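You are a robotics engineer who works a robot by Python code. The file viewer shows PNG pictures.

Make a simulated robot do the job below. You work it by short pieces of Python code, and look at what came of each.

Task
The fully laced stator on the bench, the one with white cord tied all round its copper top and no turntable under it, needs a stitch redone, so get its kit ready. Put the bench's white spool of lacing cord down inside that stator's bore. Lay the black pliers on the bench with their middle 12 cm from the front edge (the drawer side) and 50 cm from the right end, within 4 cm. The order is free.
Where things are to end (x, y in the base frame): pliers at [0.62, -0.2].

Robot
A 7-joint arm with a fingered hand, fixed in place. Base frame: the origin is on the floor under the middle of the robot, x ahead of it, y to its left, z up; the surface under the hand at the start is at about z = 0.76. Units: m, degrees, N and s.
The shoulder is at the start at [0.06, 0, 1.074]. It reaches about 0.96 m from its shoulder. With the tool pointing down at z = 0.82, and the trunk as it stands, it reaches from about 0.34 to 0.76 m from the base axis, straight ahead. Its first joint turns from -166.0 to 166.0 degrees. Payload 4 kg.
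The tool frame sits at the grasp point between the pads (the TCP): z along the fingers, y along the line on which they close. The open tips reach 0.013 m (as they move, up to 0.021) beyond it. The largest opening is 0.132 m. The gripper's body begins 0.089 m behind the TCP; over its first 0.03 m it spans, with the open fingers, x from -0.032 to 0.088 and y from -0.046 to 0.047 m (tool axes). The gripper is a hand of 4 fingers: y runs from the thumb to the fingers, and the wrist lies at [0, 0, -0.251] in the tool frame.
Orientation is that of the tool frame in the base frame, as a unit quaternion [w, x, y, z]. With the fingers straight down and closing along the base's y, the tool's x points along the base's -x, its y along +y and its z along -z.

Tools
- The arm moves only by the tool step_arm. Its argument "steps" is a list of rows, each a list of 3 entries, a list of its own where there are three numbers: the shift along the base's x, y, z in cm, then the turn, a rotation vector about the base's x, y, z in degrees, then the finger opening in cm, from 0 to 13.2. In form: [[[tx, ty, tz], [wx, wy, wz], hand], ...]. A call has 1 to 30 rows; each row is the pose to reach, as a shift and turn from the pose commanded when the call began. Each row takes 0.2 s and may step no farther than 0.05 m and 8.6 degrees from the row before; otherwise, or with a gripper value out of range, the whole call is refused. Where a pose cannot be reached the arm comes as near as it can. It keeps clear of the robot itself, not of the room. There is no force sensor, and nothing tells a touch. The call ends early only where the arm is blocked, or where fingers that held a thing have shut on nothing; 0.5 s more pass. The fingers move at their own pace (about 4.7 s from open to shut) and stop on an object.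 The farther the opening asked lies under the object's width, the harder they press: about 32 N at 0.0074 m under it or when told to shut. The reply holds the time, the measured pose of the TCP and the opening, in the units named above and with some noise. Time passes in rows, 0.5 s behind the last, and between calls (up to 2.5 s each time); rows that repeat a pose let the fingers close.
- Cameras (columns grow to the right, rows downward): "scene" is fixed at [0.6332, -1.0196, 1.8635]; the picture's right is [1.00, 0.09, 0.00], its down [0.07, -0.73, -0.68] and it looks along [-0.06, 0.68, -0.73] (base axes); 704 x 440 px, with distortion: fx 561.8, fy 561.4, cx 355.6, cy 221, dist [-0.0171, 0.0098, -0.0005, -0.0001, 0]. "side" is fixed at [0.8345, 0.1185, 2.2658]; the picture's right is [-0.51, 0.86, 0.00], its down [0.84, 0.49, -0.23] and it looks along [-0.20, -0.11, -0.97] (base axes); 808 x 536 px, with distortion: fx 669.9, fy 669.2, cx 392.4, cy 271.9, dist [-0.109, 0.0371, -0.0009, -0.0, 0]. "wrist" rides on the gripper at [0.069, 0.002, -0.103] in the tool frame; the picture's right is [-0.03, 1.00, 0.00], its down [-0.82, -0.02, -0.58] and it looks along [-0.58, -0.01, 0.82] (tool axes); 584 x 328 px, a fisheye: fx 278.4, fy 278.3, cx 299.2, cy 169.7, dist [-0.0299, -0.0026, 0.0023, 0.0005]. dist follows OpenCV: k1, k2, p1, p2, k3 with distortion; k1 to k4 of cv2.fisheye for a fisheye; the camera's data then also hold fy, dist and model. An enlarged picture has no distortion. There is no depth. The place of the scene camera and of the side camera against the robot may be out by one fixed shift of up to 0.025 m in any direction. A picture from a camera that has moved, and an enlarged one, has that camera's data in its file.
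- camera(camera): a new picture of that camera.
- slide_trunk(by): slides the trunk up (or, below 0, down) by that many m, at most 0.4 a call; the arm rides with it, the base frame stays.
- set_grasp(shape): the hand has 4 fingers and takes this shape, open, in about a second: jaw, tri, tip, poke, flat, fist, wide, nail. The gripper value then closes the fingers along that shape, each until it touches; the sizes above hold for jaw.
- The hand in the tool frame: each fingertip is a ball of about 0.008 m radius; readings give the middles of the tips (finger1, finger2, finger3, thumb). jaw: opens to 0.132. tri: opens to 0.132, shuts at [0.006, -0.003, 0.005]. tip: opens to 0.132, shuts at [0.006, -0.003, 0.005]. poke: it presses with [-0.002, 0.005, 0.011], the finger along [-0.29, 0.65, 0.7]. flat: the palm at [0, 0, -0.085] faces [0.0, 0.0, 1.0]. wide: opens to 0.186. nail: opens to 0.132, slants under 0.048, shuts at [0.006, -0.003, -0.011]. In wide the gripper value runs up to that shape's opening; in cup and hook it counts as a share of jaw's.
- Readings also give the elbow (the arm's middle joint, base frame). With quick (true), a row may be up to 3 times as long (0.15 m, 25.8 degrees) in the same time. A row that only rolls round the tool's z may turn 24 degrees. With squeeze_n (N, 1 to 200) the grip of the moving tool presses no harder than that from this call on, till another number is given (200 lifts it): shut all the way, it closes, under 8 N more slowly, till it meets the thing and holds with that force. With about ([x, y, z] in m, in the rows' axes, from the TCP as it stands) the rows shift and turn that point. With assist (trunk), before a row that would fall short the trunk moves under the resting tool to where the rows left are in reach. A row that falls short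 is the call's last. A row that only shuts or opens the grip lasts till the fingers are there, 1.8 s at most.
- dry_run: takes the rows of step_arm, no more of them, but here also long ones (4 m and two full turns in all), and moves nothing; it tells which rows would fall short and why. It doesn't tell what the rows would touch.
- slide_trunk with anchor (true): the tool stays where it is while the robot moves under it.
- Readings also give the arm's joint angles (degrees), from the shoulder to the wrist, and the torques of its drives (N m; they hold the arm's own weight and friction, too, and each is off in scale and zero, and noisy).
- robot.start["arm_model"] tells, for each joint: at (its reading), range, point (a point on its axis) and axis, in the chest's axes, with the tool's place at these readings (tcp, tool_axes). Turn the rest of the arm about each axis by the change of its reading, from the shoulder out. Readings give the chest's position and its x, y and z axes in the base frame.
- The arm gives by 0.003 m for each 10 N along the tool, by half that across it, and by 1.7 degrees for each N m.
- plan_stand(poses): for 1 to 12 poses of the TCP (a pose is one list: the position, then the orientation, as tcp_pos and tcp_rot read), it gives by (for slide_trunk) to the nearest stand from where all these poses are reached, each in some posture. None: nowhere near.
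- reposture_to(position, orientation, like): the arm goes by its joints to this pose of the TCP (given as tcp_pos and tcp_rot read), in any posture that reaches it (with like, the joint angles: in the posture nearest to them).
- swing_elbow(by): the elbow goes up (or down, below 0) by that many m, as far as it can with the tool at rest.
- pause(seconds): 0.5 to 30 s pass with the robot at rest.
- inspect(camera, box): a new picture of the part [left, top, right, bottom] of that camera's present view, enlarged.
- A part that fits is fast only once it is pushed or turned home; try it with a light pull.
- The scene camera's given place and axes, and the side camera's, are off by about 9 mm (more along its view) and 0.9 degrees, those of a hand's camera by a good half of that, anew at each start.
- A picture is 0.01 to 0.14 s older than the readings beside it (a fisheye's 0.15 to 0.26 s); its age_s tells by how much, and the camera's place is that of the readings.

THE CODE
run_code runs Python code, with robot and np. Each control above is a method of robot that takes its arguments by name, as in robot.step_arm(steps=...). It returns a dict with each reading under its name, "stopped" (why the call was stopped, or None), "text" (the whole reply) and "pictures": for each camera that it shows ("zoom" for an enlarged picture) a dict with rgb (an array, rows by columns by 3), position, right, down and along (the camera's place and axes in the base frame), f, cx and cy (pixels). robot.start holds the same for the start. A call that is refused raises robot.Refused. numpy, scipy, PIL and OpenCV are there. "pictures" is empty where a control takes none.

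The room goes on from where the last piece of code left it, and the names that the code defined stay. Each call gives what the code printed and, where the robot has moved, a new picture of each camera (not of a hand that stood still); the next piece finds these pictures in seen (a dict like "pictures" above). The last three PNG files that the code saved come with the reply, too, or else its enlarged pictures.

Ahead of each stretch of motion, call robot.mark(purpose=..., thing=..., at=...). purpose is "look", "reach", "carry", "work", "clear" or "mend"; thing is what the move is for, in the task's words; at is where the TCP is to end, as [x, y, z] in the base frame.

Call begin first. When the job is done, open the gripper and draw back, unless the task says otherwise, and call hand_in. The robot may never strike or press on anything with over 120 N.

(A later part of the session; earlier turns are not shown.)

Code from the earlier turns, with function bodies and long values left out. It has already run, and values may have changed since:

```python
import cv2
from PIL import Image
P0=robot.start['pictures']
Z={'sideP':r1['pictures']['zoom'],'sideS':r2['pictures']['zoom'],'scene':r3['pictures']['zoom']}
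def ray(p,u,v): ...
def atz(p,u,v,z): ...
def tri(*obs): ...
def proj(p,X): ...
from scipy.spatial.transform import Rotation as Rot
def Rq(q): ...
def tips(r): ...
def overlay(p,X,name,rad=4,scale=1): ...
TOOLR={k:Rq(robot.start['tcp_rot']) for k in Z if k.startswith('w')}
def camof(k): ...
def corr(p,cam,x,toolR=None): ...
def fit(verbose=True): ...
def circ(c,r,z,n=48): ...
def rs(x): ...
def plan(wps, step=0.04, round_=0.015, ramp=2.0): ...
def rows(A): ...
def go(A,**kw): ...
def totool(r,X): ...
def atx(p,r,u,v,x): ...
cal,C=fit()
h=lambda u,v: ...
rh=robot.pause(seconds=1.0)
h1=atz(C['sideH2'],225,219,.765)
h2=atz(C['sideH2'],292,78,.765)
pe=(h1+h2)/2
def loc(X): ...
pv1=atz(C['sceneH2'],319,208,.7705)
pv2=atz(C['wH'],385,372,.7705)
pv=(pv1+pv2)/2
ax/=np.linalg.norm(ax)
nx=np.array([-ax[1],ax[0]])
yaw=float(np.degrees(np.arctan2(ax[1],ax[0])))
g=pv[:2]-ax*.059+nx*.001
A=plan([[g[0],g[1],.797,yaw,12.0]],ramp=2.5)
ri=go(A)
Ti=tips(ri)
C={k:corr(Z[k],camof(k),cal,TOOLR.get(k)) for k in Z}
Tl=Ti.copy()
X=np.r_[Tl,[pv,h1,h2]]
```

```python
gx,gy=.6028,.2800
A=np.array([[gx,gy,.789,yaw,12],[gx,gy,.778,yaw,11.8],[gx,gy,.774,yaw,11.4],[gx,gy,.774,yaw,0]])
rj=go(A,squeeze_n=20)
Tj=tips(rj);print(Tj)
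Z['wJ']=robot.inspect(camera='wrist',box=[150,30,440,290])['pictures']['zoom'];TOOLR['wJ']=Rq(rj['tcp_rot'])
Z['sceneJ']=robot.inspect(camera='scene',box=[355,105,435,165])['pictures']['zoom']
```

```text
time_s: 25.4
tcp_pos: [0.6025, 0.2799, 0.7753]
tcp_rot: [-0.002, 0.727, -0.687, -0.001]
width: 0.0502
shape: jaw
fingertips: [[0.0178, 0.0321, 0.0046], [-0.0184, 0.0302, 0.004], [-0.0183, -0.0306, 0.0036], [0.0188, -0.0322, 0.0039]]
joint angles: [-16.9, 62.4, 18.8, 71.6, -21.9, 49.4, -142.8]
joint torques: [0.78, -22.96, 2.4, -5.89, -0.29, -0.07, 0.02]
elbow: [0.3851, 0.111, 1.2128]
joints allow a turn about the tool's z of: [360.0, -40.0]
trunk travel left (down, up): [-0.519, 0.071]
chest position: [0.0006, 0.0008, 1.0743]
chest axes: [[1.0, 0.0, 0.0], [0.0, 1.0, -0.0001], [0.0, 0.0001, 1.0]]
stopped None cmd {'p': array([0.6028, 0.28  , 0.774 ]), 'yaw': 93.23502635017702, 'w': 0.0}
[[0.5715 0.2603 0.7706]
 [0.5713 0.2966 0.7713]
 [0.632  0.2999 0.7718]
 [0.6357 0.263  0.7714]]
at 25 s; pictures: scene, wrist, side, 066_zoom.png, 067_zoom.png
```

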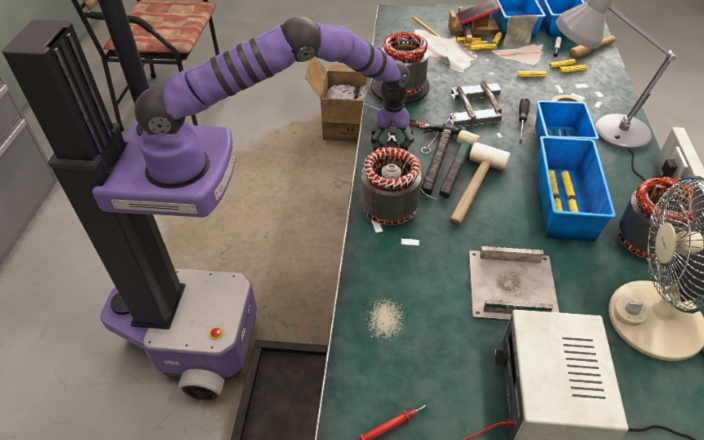

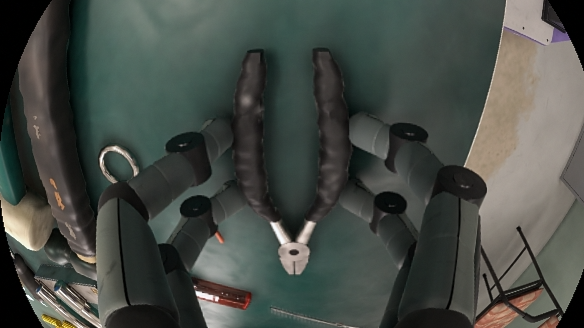

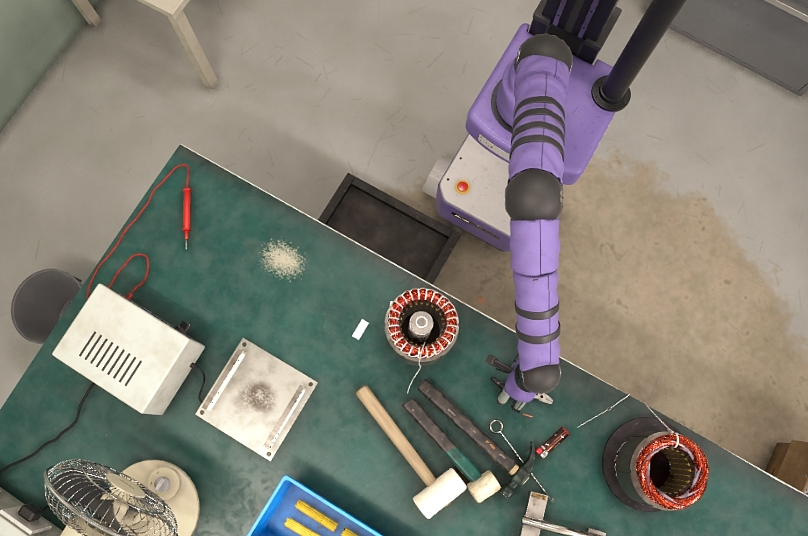

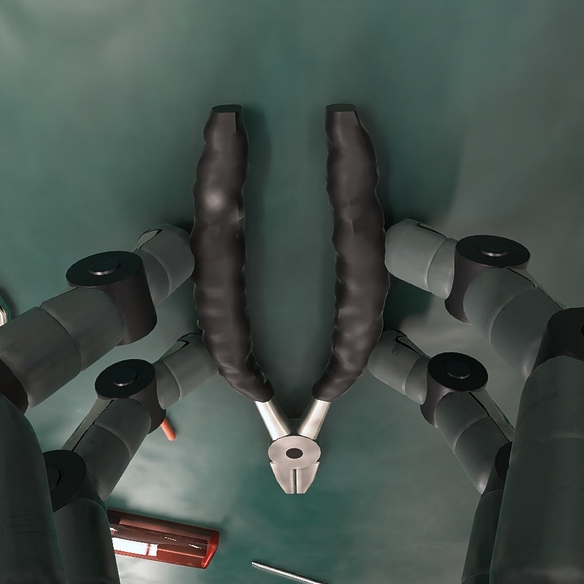

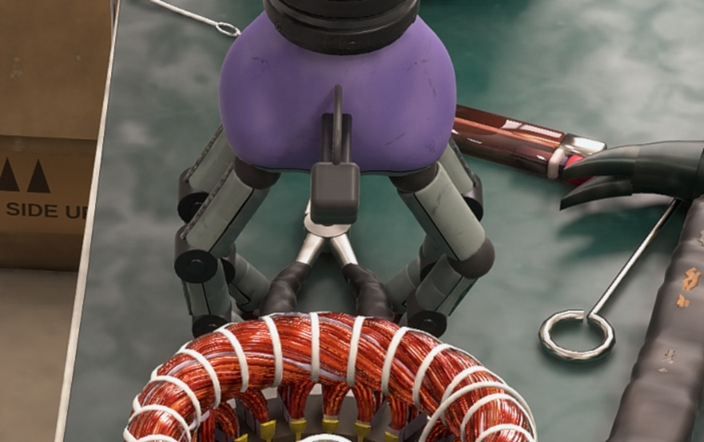

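```python
robot.mark(purpose='carry',thing='black pliers',at=[.607,-.206,.776])
A=np.array([[gx,gy,z,yaw,0] for z in (.779,.787,.797,.81)])
rk=go(A)
Z['wK']=robot.inspect(camera='wrist',box=[150,30,440,290])['pictures']['zoom'];TOOLR['wK']=Rq(rk['tcp_rot'])
Z['sceneK']=robot.inspect(camera='scene',box=[355,105,435,165])['pictures']['zoom']
```

```text
time_s: 26.6
tcp_pos: [0.6046, 0.2801, 0.8106]
tcp_rot: [-0.001, 0.726, -0.687, 0.0]
width: 0.0502
shape: jaw
fingertips: [[0.0178, 0.0321, 0.0046], [-0.0184, 0.0302, 0.004], [-0.018, -0.0313, 0.0053], [0.0189, -0.0333, 0.0034]]
joint angles: [-16.4, 59.0, 19.8, 71.9, -21.3, 52.7, -143.0]
joint torques: [0.26, -24.92, 3.57, -7.03, -0.01, 0.18, -0.09]
elbow: [0.3791, 0.1086, 1.2358]
joints allow a turn about the tool's z of: [360.0, -40.0]
trunk travel left (down, up): [-0.519, 0.071]
chest position: [0.0009, 0.0009, 1.0743]
chest axes: [[1.0, 0.0, -0.0004], [0.0, 1.0, -0.0002], [0.0004, 0.0002, 1.0]]
stopped None cmd {'p': array([0.6028, 0.28  , 0.81  ]), 'yaw': 93.23502635017702, 'w': 0.0}
at 27 s; pictures: scene, wrist, side, 070_zoom.png, 071_zoom.png
```

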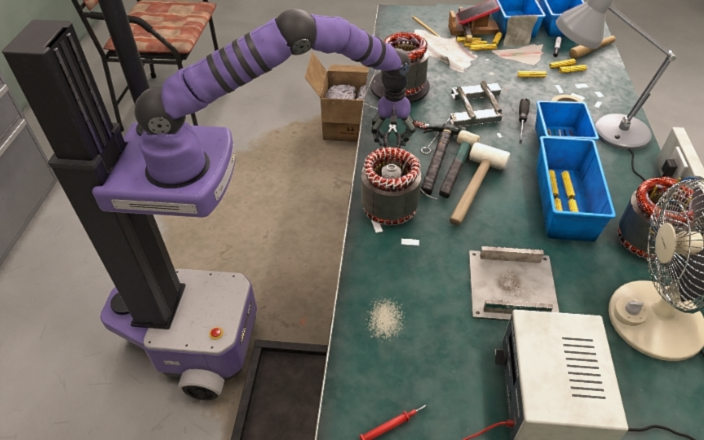

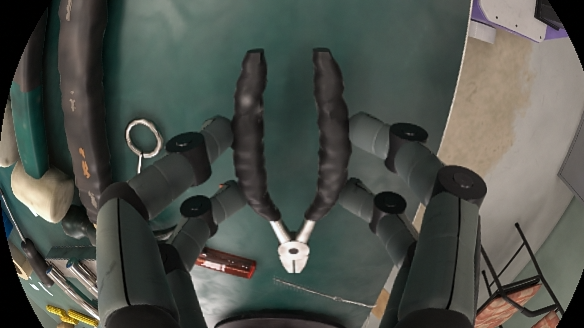

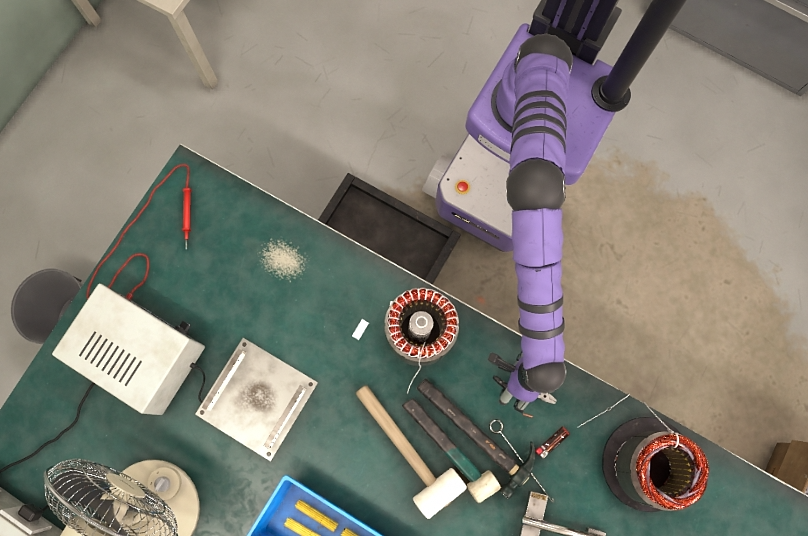

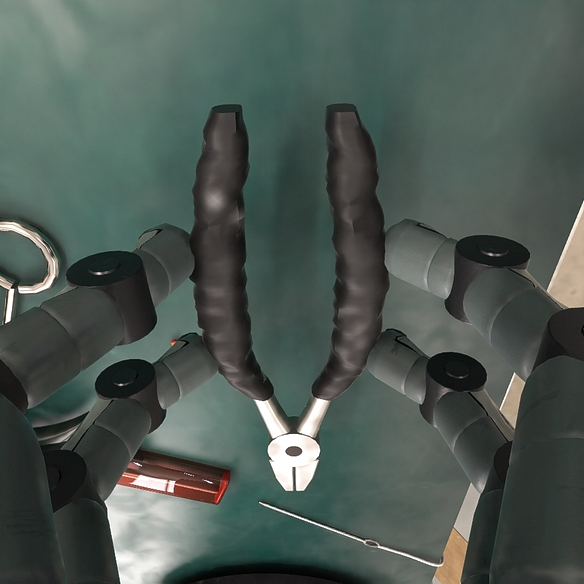

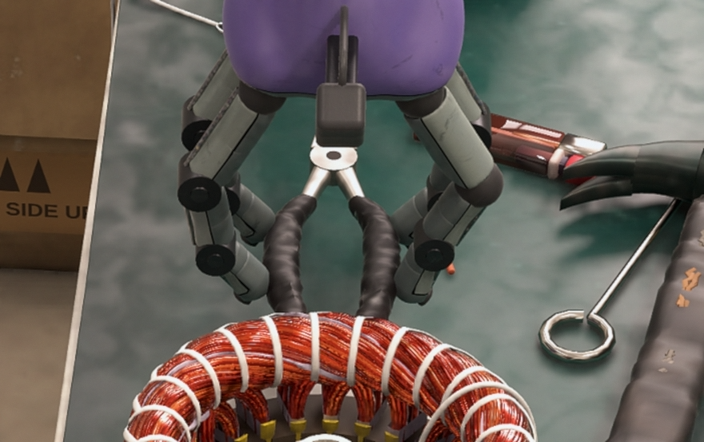

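```python
C={k:corr(Z[k],camof(k),cal,TOOLR.get(k)) for k in Z}
e=(atz(C['wJ'],227,108,.765)+atz(C['wJ'],341,107,.765))/2;t=atz(C['wJ'],296,493,.770)
mid=totool(rj,(e+t)/2);print(totool(rj,e),totool(rj,t),mid)
yf=25.0
Rf=Rot.from_euler('z',yf,degrees=True)*Rq([0,0,1,0])
tg=np.array([.62,-.2])-Rf.apply(mid)[:2];print(tg)
robot.mark(purpose='carry',thing='black pliers',at=[float(tg[0]),float(tg[1]),.7755])
A=plan([[gx,gy-.005,.87,yaw-2,0],[.61,.20,.985,80,0],[.615,-.12,.985,38,0],[tg[0],tg[1],.88,yf,0],[tg[0],tg[1],.795,yf,0]],step=.033,round_=.03,ramp=3)
print(A)
rl=go(A)
Z['wL']=robot.inspect(camera='wrist',box=[150,30,440,290])['pictures']['zoom'];TOOLR['wL']=Rq(rl['tcp_rot'])
Z['sceneL']=robot.inspect(camera='scene',box=[335,215,445,300])['pictures']['zoom']
```

```text
[0.0504 0.0025 0.0101] [-0.0961  0.0009  0.0057] [-0.0229  0.0017  0.0079]
[ 0.6    -0.2112]
[[ 0.6028  0.2794  0.8153 93.0442  0.    ]
 [ 0.6029  0.2776  0.8312 92.4535  0.    ]
 [ 0.6032  0.2727  0.8571 91.2868  0.    ]
 [ 0.6041  0.2618  0.8864 89.3449  0.    ]
 [ 0.6056  0.246   0.9141 86.8964  0.    ]
 [ 0.6072  0.2284  0.9408 84.2567  0.    ]
 [ 0.6088  0.2089  0.9644 81.42    0.    ]
 [ 0.6099  0.1847  0.9793 78.0622  0.    ]
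 [ 0.6107  0.1551  0.9842 74.1193  0.    ]
 [ 0.6112  0.1232  0.985  69.925   0.    ]
 [ 0.6117  0.091   0.985  65.6901  0.    ]
 [ 0.6122  0.0587  0.985  61.4529  0.    ]
 [ 0.6127  0.0264  0.985  57.2157  0.    ]
 [ 0.6132 -0.0059  0.985  52.9784  0.    ]
 [ 0.6137 -0.0382  0.985  48.7422  0.    ]
 [ 0.6141 -0.0702  0.9845 44.5275  0.    ]
 [ 0.6141 -0.1009  0.981  40.4685  0.    ]
 [ 0.6127 -0.1277  0.9693 36.8319  0.    ]
 [ 0.6098 -0.1506  0.9489 33.6329  0.    ]
 [ 0.6065 -0.1717  0.9252 30.6277  0.    ]
 [ 0.6033 -0.1911  0.9003 27.8664  0.    ]
 [ 0.601  -0.2047  0.8732 25.9255  0.    ]
 [ 0.6001 -0.2101  0.843  25.1507  0.    ]
 [ 0.6    -0.2111  0.8165 25.0171  0.    ]
 [ 0.6    -0.2112  0.8004 25.0024  0.    ]
 [ 0.6    -0.2112  0.795  25.      0.    ]]
time_s: 32.1
tcp_pos: [0.5993, -0.2114, 0.7925]
tcp_rot: [0.001, -0.219, 0.976, 0.0]
width: 0.0502
shape: jaw
fingertips: [[0.0178, 0.0321, 0.0046], [-0.0184, 0.0302, 0.004], [-0.018, -0.0313, 0.0053], [0.0189, -0.0333, 0.0034]]
joint angles: [24.1, 54.8, 4.3, 81.5, -5.0, 43.8, -133.2]
joint torques: [0.17, -24.42, 1.53, -6.53, -0.15, 0.01, -0.1]
elbow: [0.3568, -0.1277, 1.2566]
joints allow a turn about the tool's z of: [350.0, -70.0]
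trunk travel left (down, up): [-0.519, 0.071]
chest position: [0.0008, 0.0006, 1.0739]
chest axes: [[1.0, 0.0, -0.0003], [0.0, 1.0, 0.0001], [0.0003, -0.0001, 1.0]]
stopped None cmd {'p': array([ 0.6   , -0.2112,  0.795 ]), 'yaw': 25.0, 'w': 0.0}
at 32 s; pictures: scene, wrist, side, 074_zoom.png, 075_zoom.png
```

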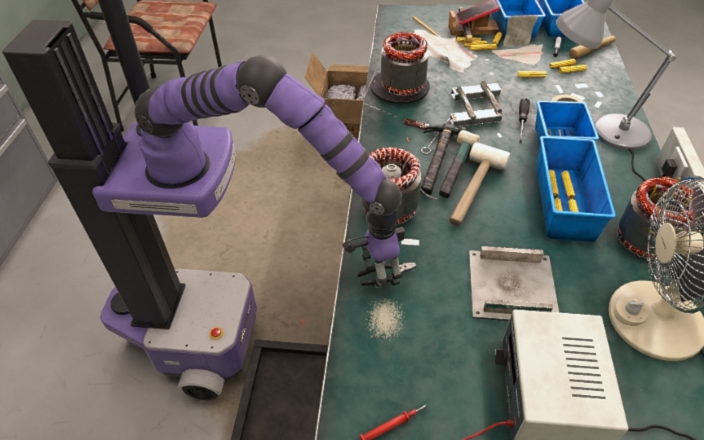

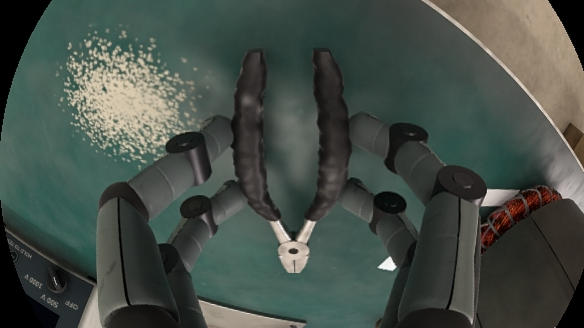

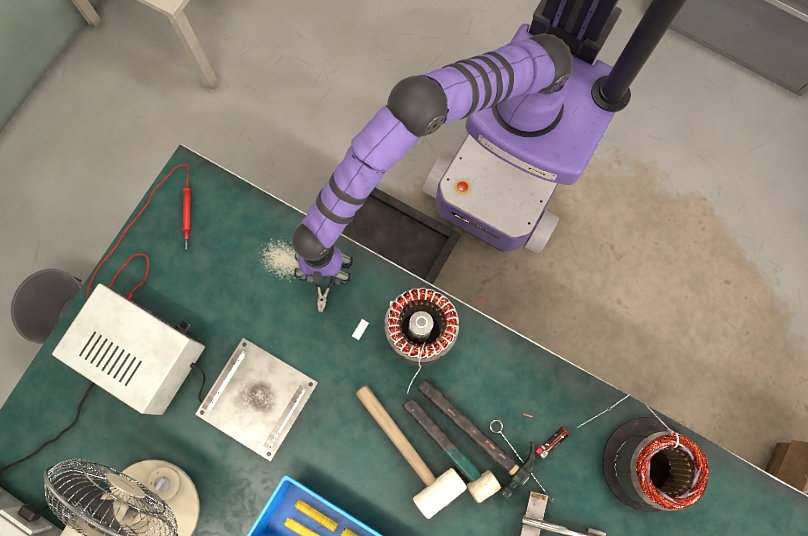

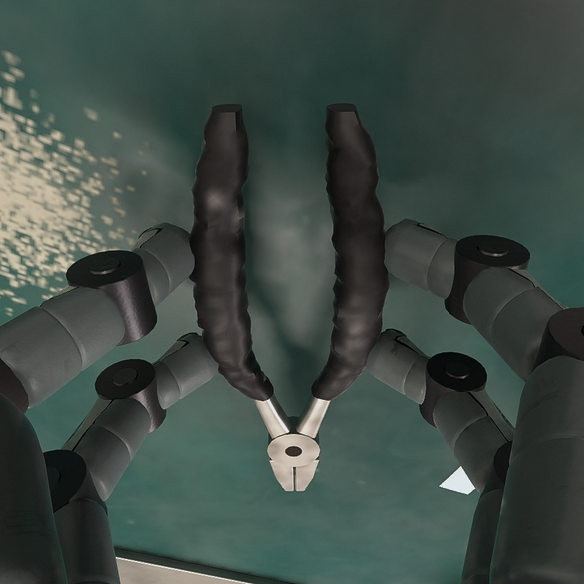

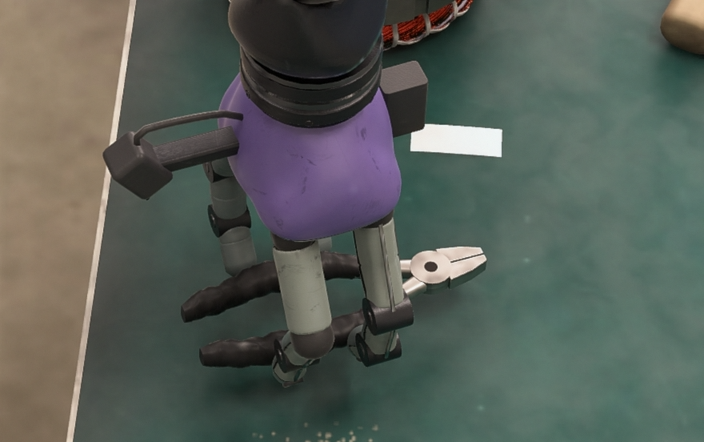

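```python
x_,y_=float(tg[0]),float(tg[1])+.001
A=np.array([[x_,y_,z,yf,0] for z in (.788,.781,.777,.7755)])
rm=go(A)
robot.mark(purpose='clear',thing='black pliers',at=[.56,-.21,.96])
A=np.array([[x_,y_,.7757,yf,5.8],[x_,y_,.7762,yf,6.5],[x_,y_,.778,yf,7.2],[x_,y_,.783,yf,7.6]])
rn=go(A)
```

```text
time_s: 33.4
tcp_pos: [0.5998, -0.2107, 0.7752]
tcp_rot: [0.001, -0.219, 0.976, 0.0]
width: 0.0502
shape: jaw
fingertips: [[0.0178, 0.0321, 0.0046], [-0.0184, 0.0302, 0.004], [-0.018, -0.0313, 0.0053], [0.0183, -0.0333, 0.004]]
joint angles: [24.0, 56.6, 4.3, 81.2, -5.3, 42.2, -132.9]
joint torques: [-0.47, -24.11, 1.77, -6.4, -0.03, 0.0, 0.0]
elbow: [0.3628, -0.1329, 1.2464]
joints allow a turn about the tool's z of: [350.0, -70.0]
trunk travel left (down, up): [-0.519, 0.071]
chest position: [0.0008, 0.0007, 1.0739]
chest axes: [[1.0, 0.0, -0.0003], [0.0, 1.0, 0.0], [0.0003, 0.0, 1.0]]
stopped None cmd {'p': array([ 0.6   , -0.2102,  0.7755]), 'yaw': 25.0, 'w': 0.0}
time_s: 35.6
tcp_pos: [0.6002, -0.2101, 0.7828]
tcp_rot: [0.001, -0.219, 0.976, 0.0]
width: 0.0745
shape: jaw
fingertips: [[0.0189, 0.0464, 0.0053], [-0.0178, 0.0451, 0.0054], [-0.0181, -0.0467, 0.0057], [0.0176, -0.0456, 0.0048]]
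joint angles: [24.1, 55.8, 4.4, 81.5, -5.3, 42.7, -132.9]
joint torques: [-0.2, -22.95, 1.51, -5.98, -0.1, 0.16, -0.04]
elbow: [0.3597, -0.1314, 1.2528]
joints allow a turn about the tool's z of: [350.0, -70.0]
trunk travel left (down, up): [-0.519, 0.071]
chest position: [0.0007, 0.0007, 1.0739]
chest axes: [[1.0, 0.0, -0.0002], [0.0, 1.0, 0.0], [0.0002, 0.0, 1.0]]
stopped None cmd {'p': array([ 0.6   , -0.2102,  0.783 ]), 'yaw': 25.0, 'w': 7.6}
at 36 s; pictures: scene, wrist, side
```

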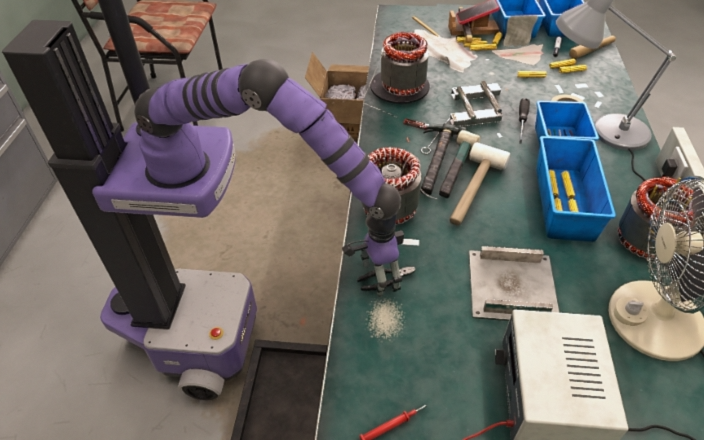

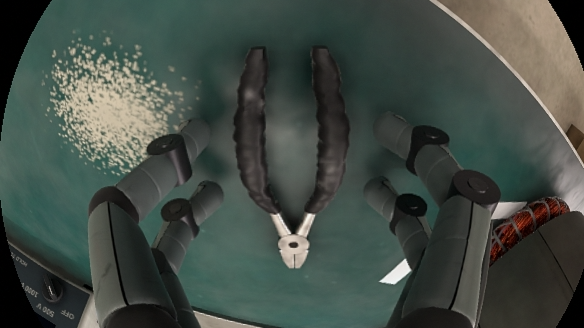

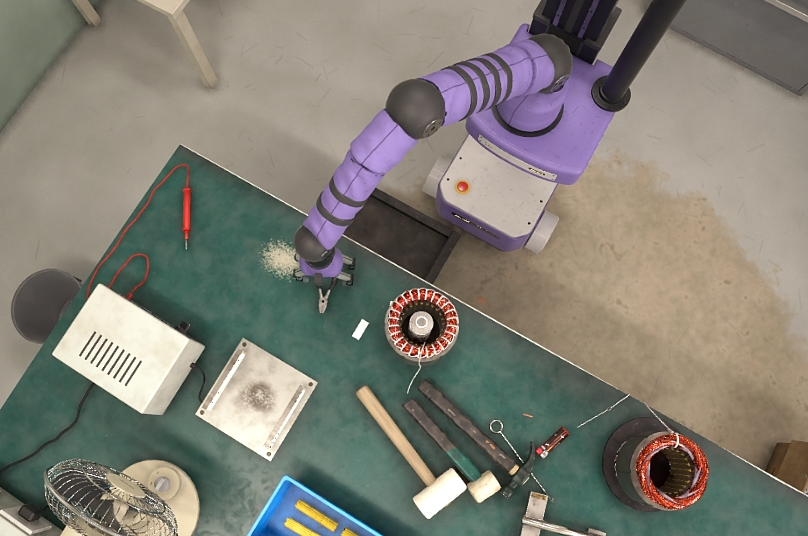

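```python
robot.mark(purpose='clear',thing='black pliers',at=[.54,-.20,.98])
A=plan([[x_,y_,.84,yf,9.2],[.54,-.20,.98,yf,13.2]],step=.04,round_=.02)
ro=go(A)
Z['sideZ']=robot.inspect(camera='side',box=[255,225,475,395])['pictures']['zoom']
Z['sceneZ']=robot.inspect(camera='scene',box=[335,135,475,305])['pictures']['zoom']
C={k:corr(Z[k],camof(k),cal,TOOLR.get(k)) for k in Z}
X=np.r_[[[.62,-.2,.767]],circ([.62,-.2],.04,.767,24),[[.6105,.04,.912]]]
overlay(C['sideZ'],X,'a.png',2);overlay(C['sceneZ'],X,'b.png',2)
ds=[]
for c in ('side','scene'):
    now=robot.camera(camera=c)['pictures'][c]['rgb'].astype(int)
    d=np.clip(np.abs(now-P0[c]['rgb'].astype(int))*3,0,255).astype(np.uint8)
    ds.append(cv2.resize(d,(808,int(d.shape[0]*808/d.shape[1]))))
Image.fromarray(np.vstack(ds)).save('c.png')
```

```text
time_s: 37.6
tcp_pos: [0.5406, -0.2007, 0.9802]
tcp_rot: [0.001, -0.219, 0.976, 0.0]
width: 0.1266
shape: jaw
fingertips: [[0.0184, 0.0738, 0.0047], [-0.0175, 0.074, 0.0056], [-0.0176, -0.0735, 0.0053], [0.0187, -0.0719, 0.0061]]
joint angles: [26.5, 30.5, 5.3, 91.4, -3.1, 58.1, -135.5]
joint torques: [-0.35, -17.19, 1.44, -7.41, -0.1, 0.15, -0.02]
elbow: [0.2572, -0.0923, 1.375]
joints allow a turn about the tool's z of: [350.0, -80.0]
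trunk travel left (down, up): [-0.519, 0.071]
chest position: [0.0007, 0.0008, 1.0745]
chest axes: [[1.0, 0.0, -0.0001], [0.0, 1.0, -0.0001], [0.0001, 0.0001, 1.0]]
stopped None cmd {'p': array([ 0.54, -0.2 ,  0.98]), 'yaw': 25.0, 'w': 13.2}
at 38 s; pictures: scene, wrist, side, a.png, b.png, c.png
```

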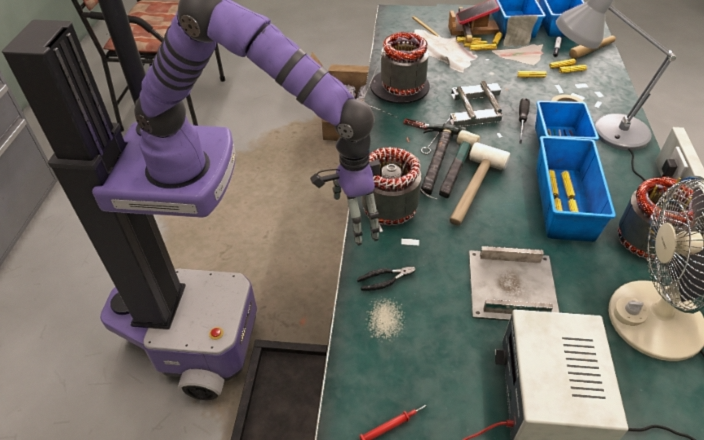

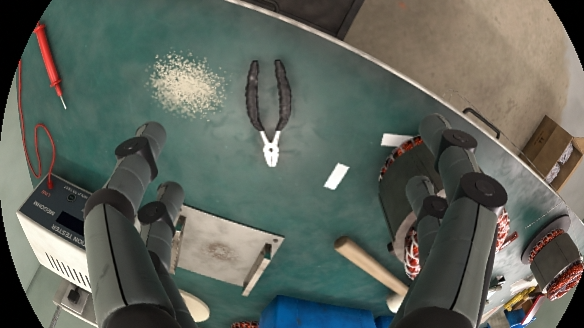

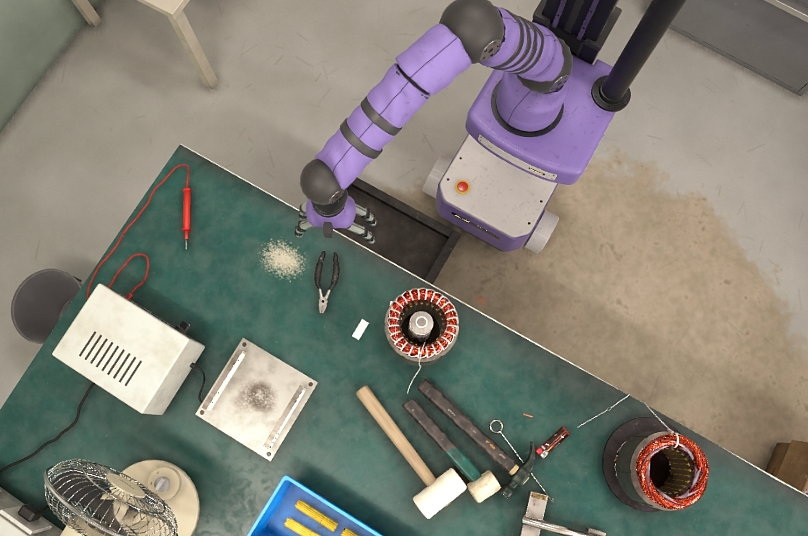

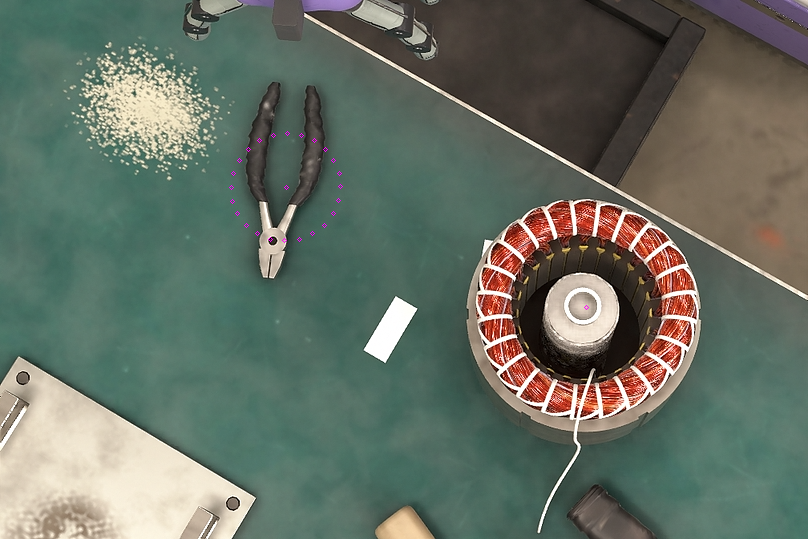

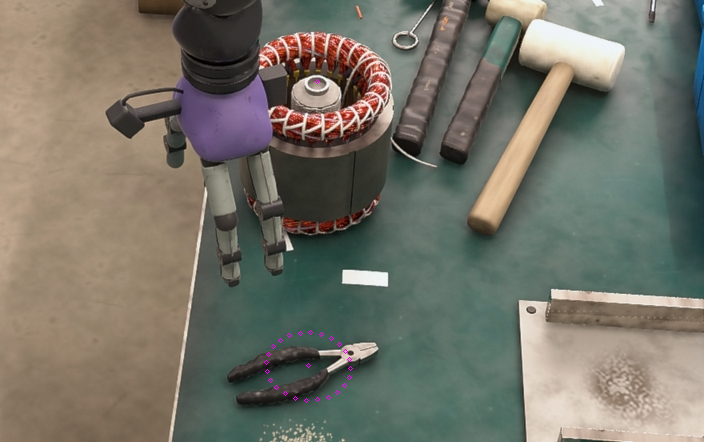

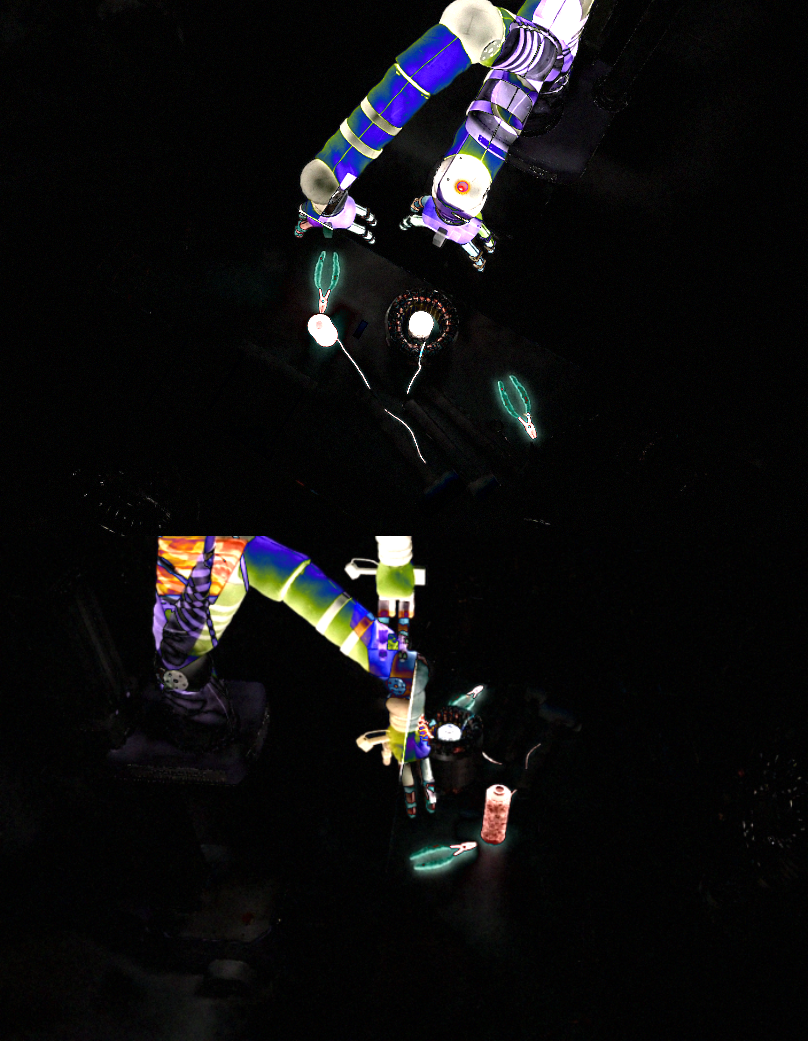

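```python
e=(tri((C['sideZ'],275,83),(C['sceneZ'],237,399))[0]+tri((C['sideZ'],311,87),(C['sceneZ'],228,377))[0])/2
t=tri((C['sideZ'],269,278),(C['sceneZ'],377,346))[0]
print('pliers middle',(e+t)/2)
print('spool top',tri((C['sideZ'],583,306),(C['sceneZ'],316,83)))
```

```text
pliers middle [ 0.6179 -0.2044  0.7701]
spool top (array([0.6102, 0.038 , 0.9112]), [0.0004, 0.0004])
at 38 s; pictures: none, as the robot has not moved
```

Request:
hand_in()

```text
Handed in.
```

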